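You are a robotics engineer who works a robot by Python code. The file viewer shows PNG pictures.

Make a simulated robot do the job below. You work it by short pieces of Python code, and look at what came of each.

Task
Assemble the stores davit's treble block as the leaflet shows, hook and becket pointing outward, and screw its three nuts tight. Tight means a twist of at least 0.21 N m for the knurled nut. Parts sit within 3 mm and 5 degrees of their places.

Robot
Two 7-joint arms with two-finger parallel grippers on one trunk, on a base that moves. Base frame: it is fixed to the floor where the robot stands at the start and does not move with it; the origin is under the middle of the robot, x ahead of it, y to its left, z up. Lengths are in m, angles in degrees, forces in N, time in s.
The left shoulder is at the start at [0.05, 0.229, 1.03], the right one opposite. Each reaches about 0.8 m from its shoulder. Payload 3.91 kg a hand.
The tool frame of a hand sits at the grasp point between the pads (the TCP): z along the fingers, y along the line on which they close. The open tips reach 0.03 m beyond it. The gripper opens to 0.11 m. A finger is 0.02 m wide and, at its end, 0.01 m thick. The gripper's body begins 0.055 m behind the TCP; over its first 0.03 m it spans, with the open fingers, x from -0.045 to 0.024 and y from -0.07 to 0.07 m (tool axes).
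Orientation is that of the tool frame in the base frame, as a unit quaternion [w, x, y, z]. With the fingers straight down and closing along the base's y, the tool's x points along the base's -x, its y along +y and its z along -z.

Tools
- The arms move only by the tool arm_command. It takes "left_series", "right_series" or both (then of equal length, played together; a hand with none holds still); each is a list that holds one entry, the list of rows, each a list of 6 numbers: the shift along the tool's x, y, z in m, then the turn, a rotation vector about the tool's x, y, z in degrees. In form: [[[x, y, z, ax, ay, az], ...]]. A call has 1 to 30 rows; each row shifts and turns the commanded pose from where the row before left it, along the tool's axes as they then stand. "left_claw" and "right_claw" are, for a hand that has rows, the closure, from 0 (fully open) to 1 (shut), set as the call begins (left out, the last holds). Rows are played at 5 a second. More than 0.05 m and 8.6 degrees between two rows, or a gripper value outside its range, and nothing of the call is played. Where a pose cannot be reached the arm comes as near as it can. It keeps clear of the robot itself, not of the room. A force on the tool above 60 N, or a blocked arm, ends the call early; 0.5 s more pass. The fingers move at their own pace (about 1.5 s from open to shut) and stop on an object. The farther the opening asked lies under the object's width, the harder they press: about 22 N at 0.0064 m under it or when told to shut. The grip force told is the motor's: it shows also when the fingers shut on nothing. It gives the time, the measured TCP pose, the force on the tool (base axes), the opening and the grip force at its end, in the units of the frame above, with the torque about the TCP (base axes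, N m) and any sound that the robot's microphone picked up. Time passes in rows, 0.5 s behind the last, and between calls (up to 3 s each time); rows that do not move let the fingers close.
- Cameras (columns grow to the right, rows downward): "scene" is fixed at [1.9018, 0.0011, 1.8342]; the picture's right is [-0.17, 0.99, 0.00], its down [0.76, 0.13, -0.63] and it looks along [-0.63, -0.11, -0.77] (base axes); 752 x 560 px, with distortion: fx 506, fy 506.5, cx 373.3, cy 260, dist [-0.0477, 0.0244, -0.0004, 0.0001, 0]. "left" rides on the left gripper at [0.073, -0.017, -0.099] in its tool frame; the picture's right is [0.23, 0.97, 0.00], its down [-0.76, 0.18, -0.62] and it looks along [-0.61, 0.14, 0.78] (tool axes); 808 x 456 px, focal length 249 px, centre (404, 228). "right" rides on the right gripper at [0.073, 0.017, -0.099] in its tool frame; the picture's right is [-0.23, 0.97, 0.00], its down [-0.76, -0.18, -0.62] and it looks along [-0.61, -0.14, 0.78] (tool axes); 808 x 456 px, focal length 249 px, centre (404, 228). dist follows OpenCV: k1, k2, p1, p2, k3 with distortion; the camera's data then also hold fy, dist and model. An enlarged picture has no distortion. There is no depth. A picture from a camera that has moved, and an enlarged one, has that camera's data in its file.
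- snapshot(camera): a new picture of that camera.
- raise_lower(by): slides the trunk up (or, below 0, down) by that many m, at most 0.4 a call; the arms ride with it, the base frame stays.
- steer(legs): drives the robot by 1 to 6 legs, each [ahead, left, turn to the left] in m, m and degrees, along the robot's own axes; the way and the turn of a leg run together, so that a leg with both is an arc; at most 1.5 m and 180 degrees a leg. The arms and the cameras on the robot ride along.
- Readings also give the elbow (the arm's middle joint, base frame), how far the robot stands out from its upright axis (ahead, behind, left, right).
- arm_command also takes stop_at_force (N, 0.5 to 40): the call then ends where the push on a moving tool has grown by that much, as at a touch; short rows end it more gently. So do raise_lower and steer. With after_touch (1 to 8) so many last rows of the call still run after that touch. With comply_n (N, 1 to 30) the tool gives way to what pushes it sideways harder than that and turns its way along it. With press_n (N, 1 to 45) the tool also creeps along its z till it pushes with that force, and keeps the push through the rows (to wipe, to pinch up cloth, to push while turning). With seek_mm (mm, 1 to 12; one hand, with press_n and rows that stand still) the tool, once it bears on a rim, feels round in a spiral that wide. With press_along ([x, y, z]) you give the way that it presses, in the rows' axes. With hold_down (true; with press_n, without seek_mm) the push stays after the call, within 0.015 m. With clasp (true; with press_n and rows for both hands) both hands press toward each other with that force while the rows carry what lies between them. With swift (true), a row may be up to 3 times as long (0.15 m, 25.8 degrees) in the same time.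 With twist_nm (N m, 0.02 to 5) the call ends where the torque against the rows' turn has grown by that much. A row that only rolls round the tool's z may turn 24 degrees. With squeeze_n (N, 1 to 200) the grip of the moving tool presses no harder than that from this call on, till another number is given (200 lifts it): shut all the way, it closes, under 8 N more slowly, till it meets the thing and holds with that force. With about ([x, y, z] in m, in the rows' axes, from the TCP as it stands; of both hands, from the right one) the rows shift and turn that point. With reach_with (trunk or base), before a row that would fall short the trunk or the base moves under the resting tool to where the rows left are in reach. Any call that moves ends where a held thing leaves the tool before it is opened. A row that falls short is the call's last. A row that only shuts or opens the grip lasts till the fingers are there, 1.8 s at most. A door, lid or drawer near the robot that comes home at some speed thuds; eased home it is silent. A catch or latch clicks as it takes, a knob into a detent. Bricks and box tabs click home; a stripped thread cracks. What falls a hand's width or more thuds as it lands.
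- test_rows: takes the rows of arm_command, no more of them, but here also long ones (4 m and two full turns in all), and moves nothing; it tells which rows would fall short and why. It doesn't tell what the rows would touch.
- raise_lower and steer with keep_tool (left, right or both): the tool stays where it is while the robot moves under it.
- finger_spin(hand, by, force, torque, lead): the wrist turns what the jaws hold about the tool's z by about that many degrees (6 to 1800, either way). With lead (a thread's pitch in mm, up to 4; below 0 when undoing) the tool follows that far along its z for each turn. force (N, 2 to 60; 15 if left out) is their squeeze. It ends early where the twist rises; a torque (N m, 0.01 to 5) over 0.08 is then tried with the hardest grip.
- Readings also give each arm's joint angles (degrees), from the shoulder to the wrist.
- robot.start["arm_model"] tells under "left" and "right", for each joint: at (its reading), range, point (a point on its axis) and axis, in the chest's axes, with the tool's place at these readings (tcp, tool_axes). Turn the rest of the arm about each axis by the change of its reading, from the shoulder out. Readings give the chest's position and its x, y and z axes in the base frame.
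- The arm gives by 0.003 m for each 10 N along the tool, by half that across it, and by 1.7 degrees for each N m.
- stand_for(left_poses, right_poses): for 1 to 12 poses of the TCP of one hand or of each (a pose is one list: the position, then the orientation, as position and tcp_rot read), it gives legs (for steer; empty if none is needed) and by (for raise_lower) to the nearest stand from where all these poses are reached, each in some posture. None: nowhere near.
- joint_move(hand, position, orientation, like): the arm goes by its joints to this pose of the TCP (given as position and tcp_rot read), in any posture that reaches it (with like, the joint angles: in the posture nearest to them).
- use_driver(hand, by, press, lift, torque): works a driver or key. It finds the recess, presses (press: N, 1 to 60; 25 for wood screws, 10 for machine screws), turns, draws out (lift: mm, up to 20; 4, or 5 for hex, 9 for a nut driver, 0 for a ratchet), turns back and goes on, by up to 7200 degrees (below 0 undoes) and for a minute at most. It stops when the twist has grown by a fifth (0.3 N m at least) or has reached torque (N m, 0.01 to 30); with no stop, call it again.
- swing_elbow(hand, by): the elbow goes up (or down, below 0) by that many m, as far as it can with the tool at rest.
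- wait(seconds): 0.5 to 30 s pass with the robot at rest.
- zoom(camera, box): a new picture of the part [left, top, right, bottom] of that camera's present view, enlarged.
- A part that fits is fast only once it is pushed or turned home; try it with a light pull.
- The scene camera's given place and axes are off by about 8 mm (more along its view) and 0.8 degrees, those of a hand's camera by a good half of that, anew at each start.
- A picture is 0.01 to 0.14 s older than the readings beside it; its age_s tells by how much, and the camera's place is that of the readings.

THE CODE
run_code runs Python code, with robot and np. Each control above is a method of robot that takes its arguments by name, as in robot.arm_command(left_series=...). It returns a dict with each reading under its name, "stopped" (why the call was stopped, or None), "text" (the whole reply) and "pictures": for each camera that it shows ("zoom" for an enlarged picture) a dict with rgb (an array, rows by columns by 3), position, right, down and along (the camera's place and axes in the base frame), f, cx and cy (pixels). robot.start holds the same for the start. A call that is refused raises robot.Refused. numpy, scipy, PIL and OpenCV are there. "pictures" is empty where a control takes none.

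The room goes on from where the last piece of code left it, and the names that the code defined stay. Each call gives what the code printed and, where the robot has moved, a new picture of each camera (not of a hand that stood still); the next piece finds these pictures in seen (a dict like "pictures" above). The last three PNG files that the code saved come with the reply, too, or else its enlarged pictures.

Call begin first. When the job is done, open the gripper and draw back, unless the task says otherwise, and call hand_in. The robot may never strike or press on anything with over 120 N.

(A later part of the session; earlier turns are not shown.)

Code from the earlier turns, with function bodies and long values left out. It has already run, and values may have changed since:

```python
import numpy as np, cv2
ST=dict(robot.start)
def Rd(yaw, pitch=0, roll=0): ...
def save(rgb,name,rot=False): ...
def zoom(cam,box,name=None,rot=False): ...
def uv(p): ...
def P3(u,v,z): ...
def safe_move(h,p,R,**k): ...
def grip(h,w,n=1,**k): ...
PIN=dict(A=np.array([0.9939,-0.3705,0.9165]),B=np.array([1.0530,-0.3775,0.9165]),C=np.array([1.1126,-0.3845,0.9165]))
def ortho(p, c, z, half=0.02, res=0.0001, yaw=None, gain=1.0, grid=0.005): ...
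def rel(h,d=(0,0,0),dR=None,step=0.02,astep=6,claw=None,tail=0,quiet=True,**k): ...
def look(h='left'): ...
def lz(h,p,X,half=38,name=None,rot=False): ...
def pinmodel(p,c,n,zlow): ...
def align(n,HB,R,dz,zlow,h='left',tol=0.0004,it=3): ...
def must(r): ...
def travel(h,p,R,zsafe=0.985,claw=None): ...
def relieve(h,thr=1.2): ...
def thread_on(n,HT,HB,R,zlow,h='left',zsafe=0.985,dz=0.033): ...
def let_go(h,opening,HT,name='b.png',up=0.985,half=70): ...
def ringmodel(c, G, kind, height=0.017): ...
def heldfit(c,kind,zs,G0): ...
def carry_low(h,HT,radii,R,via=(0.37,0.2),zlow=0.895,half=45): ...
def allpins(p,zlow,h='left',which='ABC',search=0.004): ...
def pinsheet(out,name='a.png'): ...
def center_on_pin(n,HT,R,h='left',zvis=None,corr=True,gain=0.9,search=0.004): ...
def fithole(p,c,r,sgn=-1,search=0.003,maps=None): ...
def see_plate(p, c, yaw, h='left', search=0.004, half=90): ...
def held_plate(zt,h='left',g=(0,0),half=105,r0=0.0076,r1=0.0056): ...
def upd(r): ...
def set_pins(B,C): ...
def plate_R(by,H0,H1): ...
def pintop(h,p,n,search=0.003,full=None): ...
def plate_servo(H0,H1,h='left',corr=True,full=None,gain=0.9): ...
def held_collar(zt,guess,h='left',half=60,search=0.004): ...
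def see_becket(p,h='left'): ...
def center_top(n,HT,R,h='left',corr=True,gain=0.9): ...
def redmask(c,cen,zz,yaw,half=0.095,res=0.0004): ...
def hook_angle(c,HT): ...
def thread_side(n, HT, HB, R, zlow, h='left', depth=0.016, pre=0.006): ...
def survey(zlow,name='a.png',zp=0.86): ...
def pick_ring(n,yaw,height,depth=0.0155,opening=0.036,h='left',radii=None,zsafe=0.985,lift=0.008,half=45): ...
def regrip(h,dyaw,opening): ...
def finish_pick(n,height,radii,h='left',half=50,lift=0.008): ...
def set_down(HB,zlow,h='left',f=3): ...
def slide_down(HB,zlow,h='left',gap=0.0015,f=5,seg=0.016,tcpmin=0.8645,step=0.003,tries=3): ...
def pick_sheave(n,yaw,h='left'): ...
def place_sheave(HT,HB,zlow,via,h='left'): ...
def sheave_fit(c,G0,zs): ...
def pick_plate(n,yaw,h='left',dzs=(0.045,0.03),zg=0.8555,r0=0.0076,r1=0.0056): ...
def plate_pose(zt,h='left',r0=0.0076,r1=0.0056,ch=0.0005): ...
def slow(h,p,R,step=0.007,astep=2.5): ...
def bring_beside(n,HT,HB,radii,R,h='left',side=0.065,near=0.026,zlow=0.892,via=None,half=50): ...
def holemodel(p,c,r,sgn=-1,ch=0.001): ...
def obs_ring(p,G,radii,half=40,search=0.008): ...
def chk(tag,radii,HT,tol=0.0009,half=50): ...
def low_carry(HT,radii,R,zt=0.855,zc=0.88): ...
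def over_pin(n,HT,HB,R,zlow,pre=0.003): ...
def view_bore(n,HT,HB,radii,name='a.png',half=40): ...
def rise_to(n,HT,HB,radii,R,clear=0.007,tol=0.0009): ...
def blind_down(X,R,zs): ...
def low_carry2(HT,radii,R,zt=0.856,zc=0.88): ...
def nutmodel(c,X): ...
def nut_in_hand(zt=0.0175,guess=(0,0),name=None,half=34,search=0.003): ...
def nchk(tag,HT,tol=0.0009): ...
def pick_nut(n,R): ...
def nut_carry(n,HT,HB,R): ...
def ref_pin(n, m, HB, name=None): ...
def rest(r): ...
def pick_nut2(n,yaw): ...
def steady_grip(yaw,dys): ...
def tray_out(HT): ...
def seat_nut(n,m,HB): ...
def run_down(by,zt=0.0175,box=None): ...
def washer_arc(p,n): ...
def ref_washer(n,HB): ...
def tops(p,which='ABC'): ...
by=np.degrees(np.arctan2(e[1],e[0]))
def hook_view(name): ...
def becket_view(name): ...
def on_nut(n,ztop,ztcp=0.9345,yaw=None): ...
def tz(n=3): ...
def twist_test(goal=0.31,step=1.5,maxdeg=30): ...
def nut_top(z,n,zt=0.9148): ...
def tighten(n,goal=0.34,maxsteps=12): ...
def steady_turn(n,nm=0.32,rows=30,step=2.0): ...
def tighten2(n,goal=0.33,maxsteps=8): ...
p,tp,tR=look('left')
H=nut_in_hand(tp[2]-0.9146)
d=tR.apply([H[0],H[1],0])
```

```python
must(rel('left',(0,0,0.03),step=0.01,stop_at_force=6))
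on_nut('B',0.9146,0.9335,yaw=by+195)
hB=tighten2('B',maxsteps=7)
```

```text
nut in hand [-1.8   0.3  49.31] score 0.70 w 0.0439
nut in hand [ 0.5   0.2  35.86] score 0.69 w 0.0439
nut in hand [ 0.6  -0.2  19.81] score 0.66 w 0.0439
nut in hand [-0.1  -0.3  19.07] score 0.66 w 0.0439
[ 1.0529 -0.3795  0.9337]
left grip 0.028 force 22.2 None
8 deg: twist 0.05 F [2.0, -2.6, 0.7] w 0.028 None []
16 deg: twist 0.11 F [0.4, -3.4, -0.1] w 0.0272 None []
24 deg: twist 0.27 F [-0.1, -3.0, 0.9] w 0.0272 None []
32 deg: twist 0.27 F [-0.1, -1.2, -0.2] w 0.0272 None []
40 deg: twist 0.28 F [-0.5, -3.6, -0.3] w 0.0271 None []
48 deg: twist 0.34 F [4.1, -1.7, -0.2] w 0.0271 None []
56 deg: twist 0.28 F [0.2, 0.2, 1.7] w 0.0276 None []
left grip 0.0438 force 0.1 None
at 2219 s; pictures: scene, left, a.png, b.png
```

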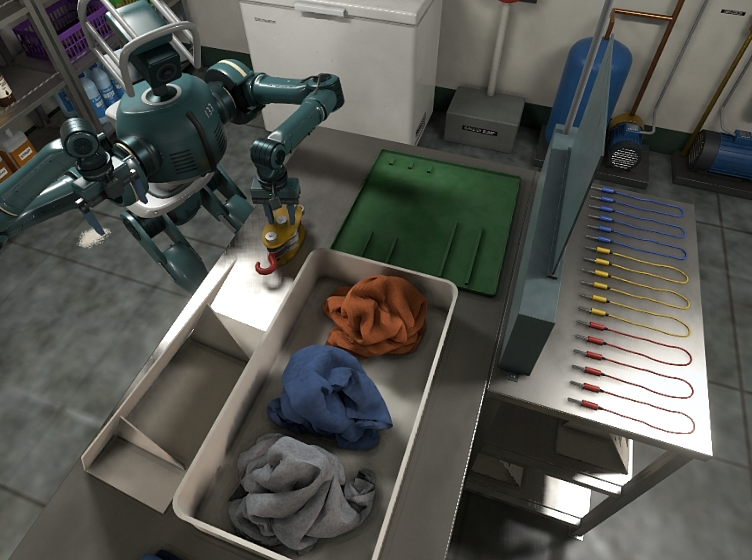

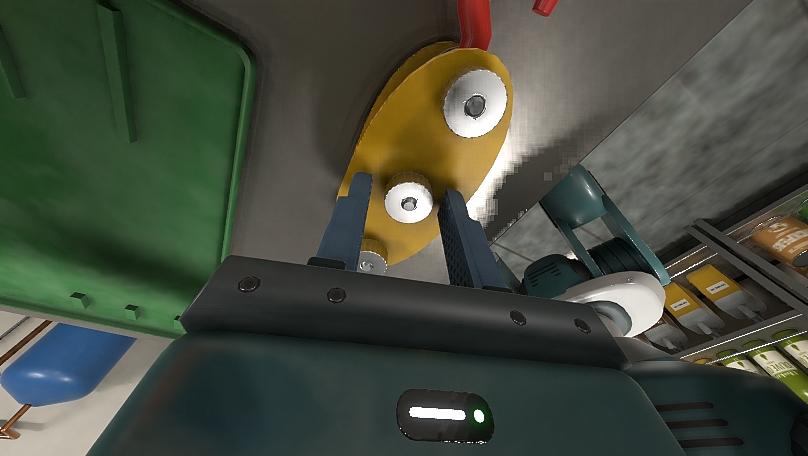

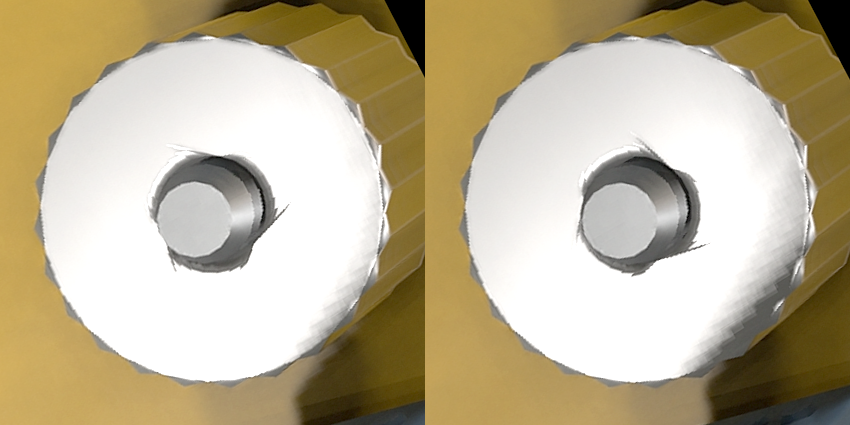

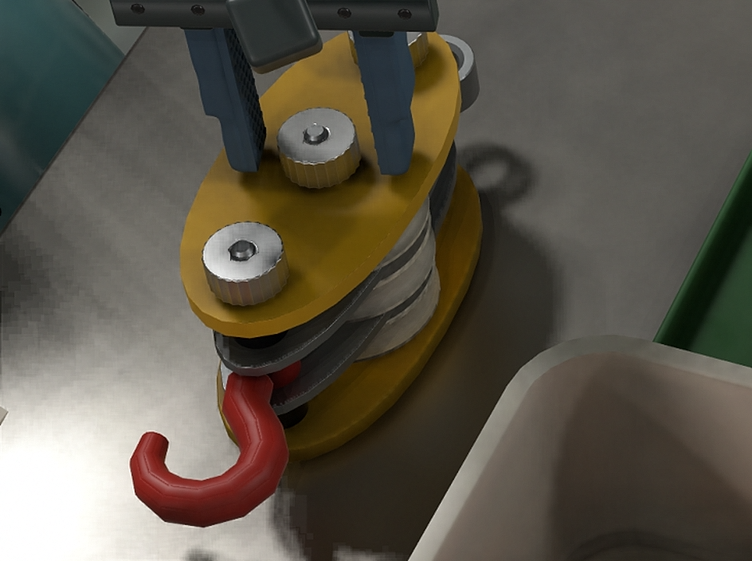

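```python
must(rel('left',(0,0,0.03),step=0.01,stop_at_force=6))
on_nut('C',0.9146,0.9335,yaw=by+195)
r=steady_turn('C',nm=0.28,rows=25)
```

```text
nut in hand [ 0.8   1.8  49.39] score 0.69 w 0.0438
nut in hand [-0.7  -0.7  35.72] score 0.64 w 0.0438
nut in hand [-2.5  -1.1  18.59] score 0.62 w 0.0438
nut in hand [-0.4  -0.3  19.19] score 0.63 w 0.0438
[ 1.1114 -0.3892  0.9338]
left grip 0.027 force 21.8 None
start twist 0.02
turned 1.4 twist [0.02, 0.06, -0.09] F [0.0, -0.1, -0.2] w 0.0268 stopped in row 3 (left hand): the torque grew by the amount asked; the commanded pose is now the measured one ["left joints allow a turn about the tool's z of: [190.0, -180.0]", 'stops so far: 2', 'stopped in row 3 (left hand): the torque grew by the amount asked; the commanded pose is now the measured one']
left grip 0.0441 force 0.0 None
at 2235 s; pictures: scene, left, a.png, b.png
```

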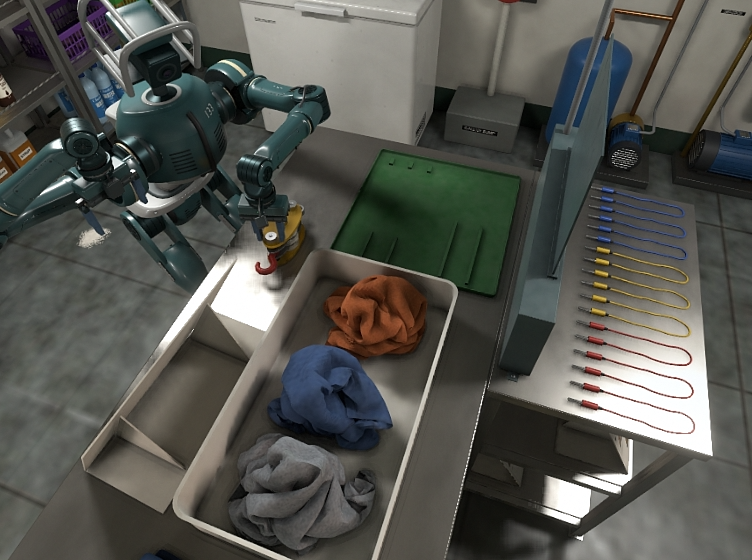

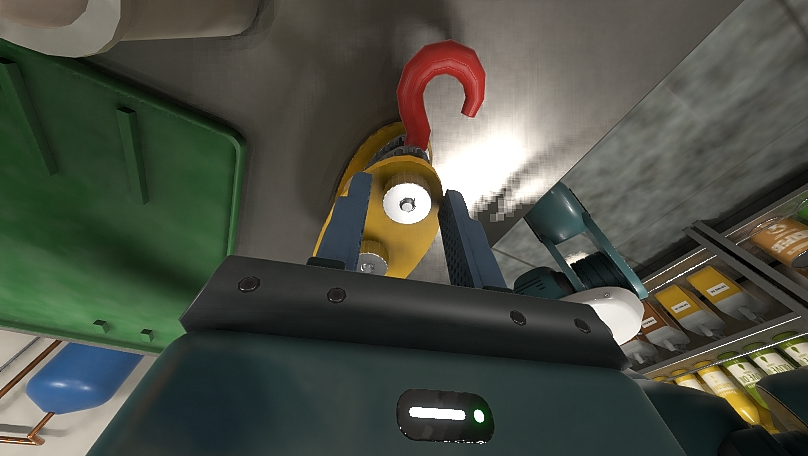

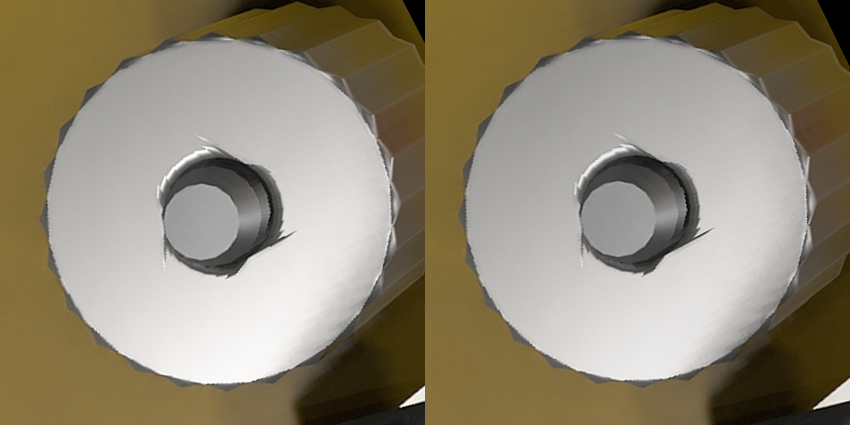

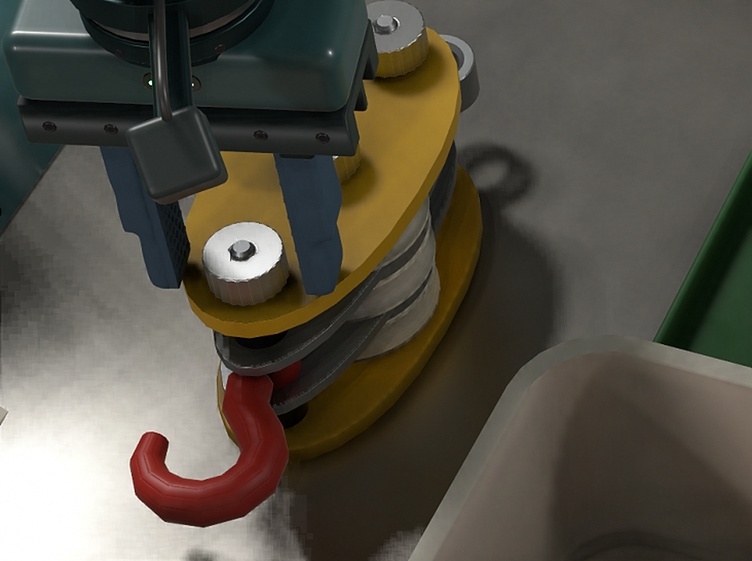

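```python
must(rel('left',(0,0,0.04),step=0.01,stop_at_force=6))
must(safe_move('left',P3(0.56,0.15,1.0),Rd(82),claw=0,quiet=True))
p,tp,tR=look('left'); T={}
for n in 'ABC':
    z=lz('left',p,PIN[n],40); c=nut_top(z,n); T[n]=c
e=(T['C']-T['A'])/np.linalg.norm(T['C']-T['A']); m=(T['A']+T['B']+T['C'])/3; m[2]=0.9165; by=np.degrees(np.arctan2(e[1],e[0])); print(m,uv(m),by,np.linalg.norm(T['C']-T['A']))
PIN['A'],PIN['B'],PIN['C']=m-0.06*e,m,m+0.06*e; nv=np.array([-e[1],e[0],0])
hook_view('a.png'); becket_view('b.png')
```

```text
[ 1.0513 -0.3782  0.9165] [0.5139 0.1453] -9.656058931980638 0.11961712161021008
B [-0.5 -1.3  0. ] score 0.45 [370. 220.]
C [-0.4 -1.2  0. ] score 0.56 [382. 154.]
B->C yaw -9.546051644983017
A [ 0.7 -1.   0. ] score 0.84 [393.  18.]
becket ring: along -30.4 across 0.1 mm, angle 0.3 score 0.64
at 2248 s; pictures: scene, left, a.png, b.png
```

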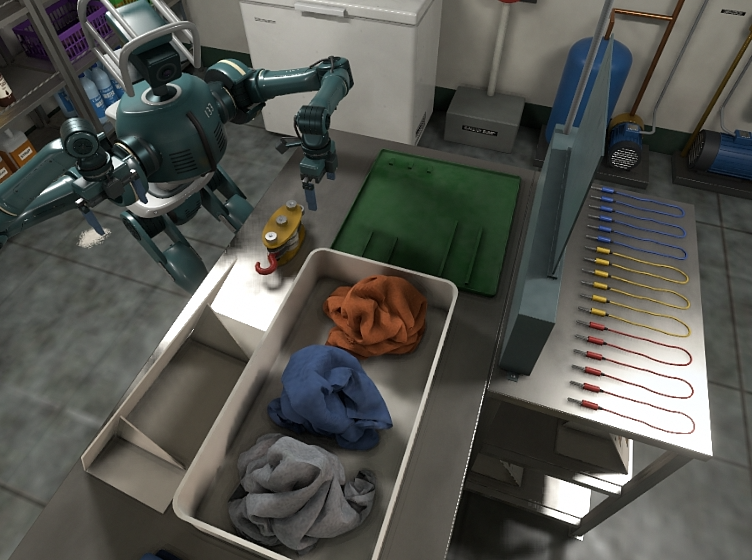

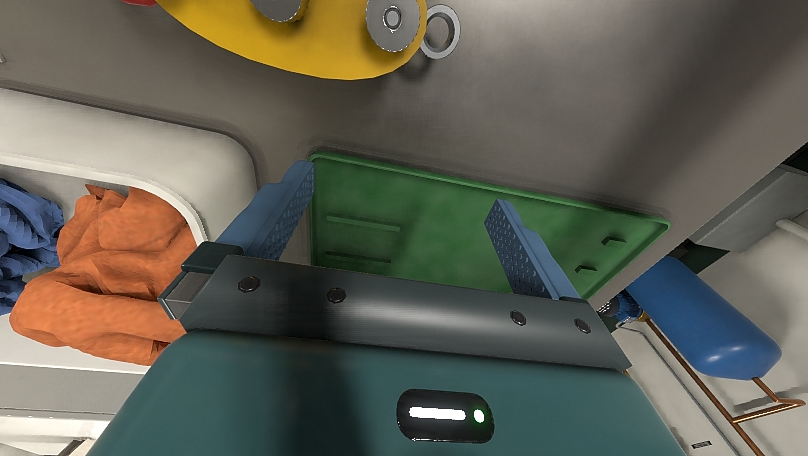

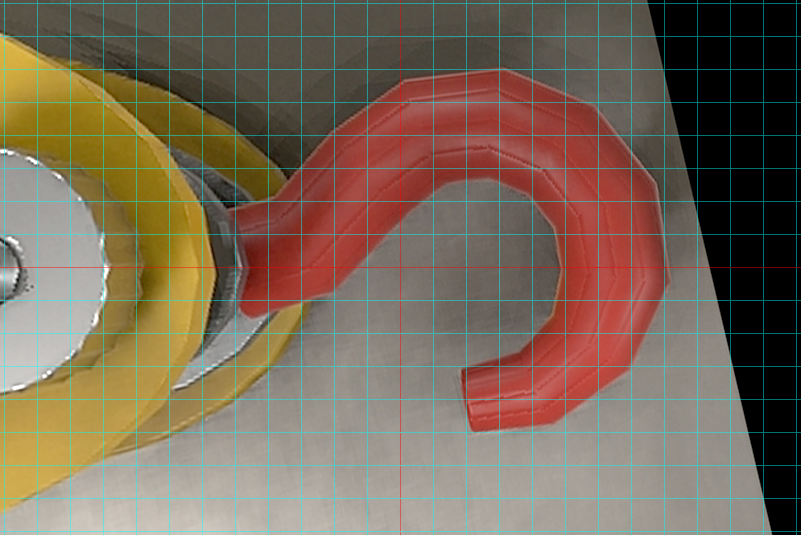

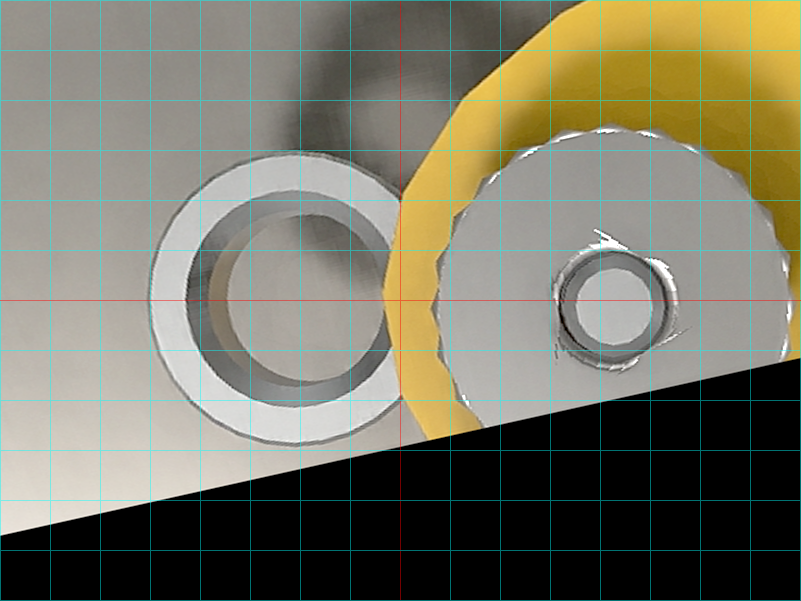

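```python
must(safe_move('left',P3(0.25,0.33,1.03),Rd(120),claw=0))
upd(robot.wait(seconds=3))
zoom('scene',[246,194,334,284],'a.png')
zoom('right',[580,150,760,270],'b.png')
print(ST['left_grip_width'],ST['right_grip_width'],ST['left_mean force'],ST['right_mean force'],ST.get('stops so far'))
```

```text
left at [ 0.8244 -0.1518  1.0294] err mm [ 0.9 -1.4 -0.6] ang 0.7 F [0.1, 0.6, -0.5] w 0.1095 stop: None
0.1095 0.11 [-0.1, 0.08, 0.05] [0.05, 0.04, -0.05] 2
at 2253 s; pictures: scene, left, a.png, b.png
```

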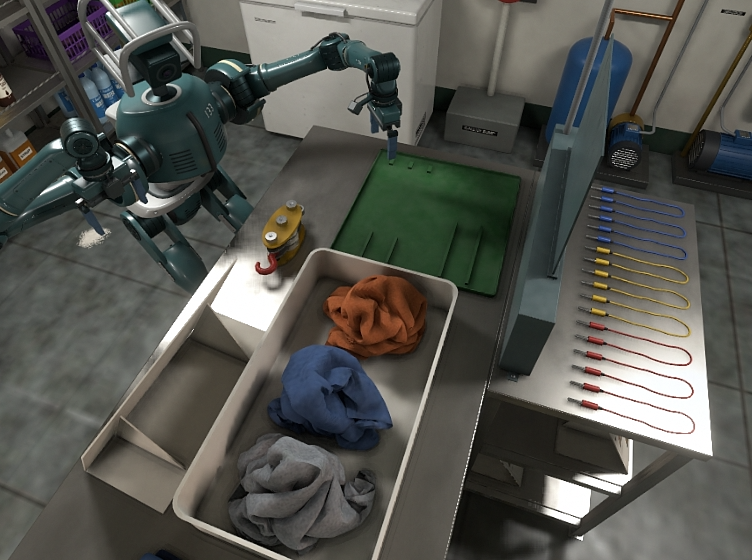

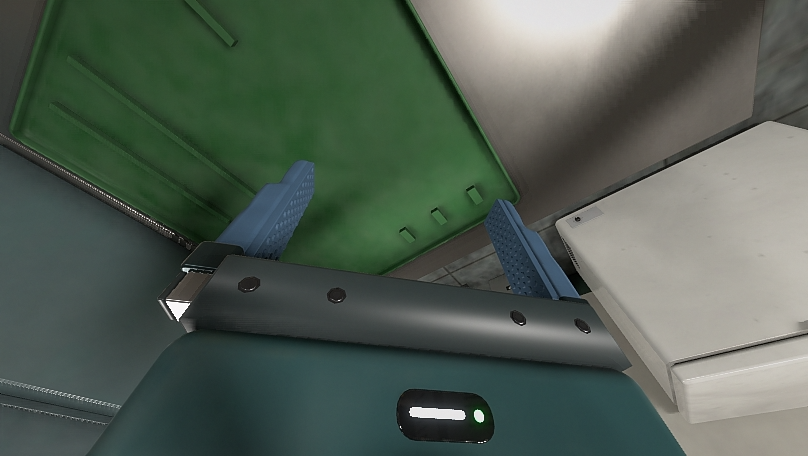

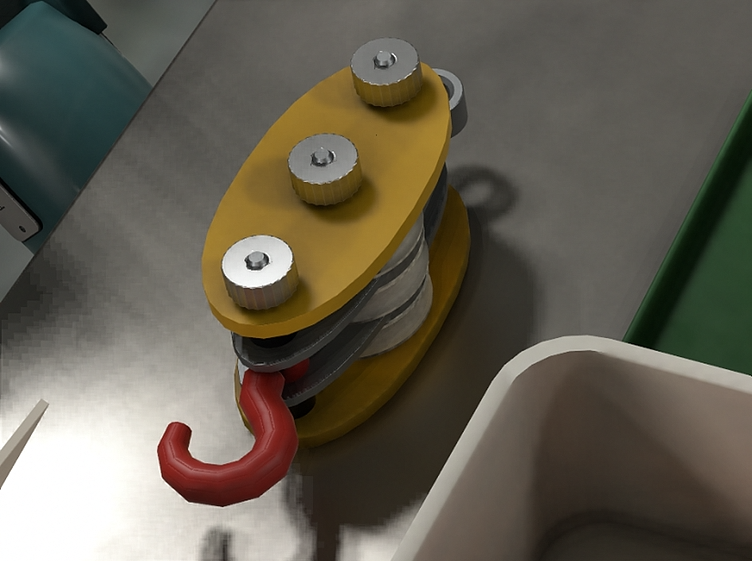

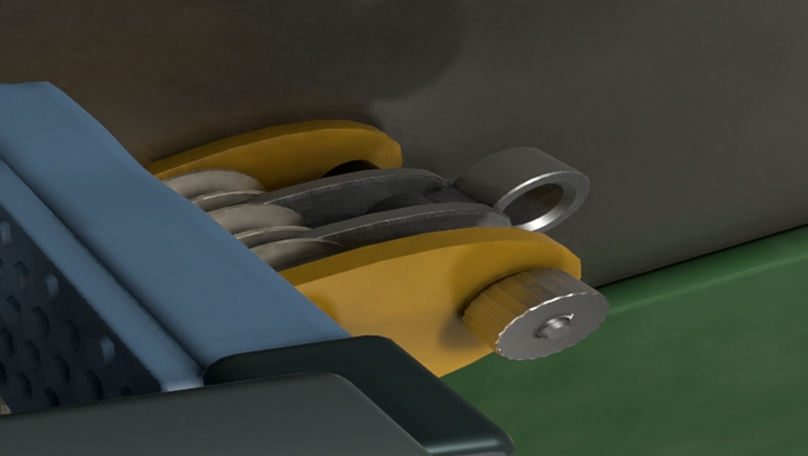

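Request:
hand_in()

```text
Handed in.
```

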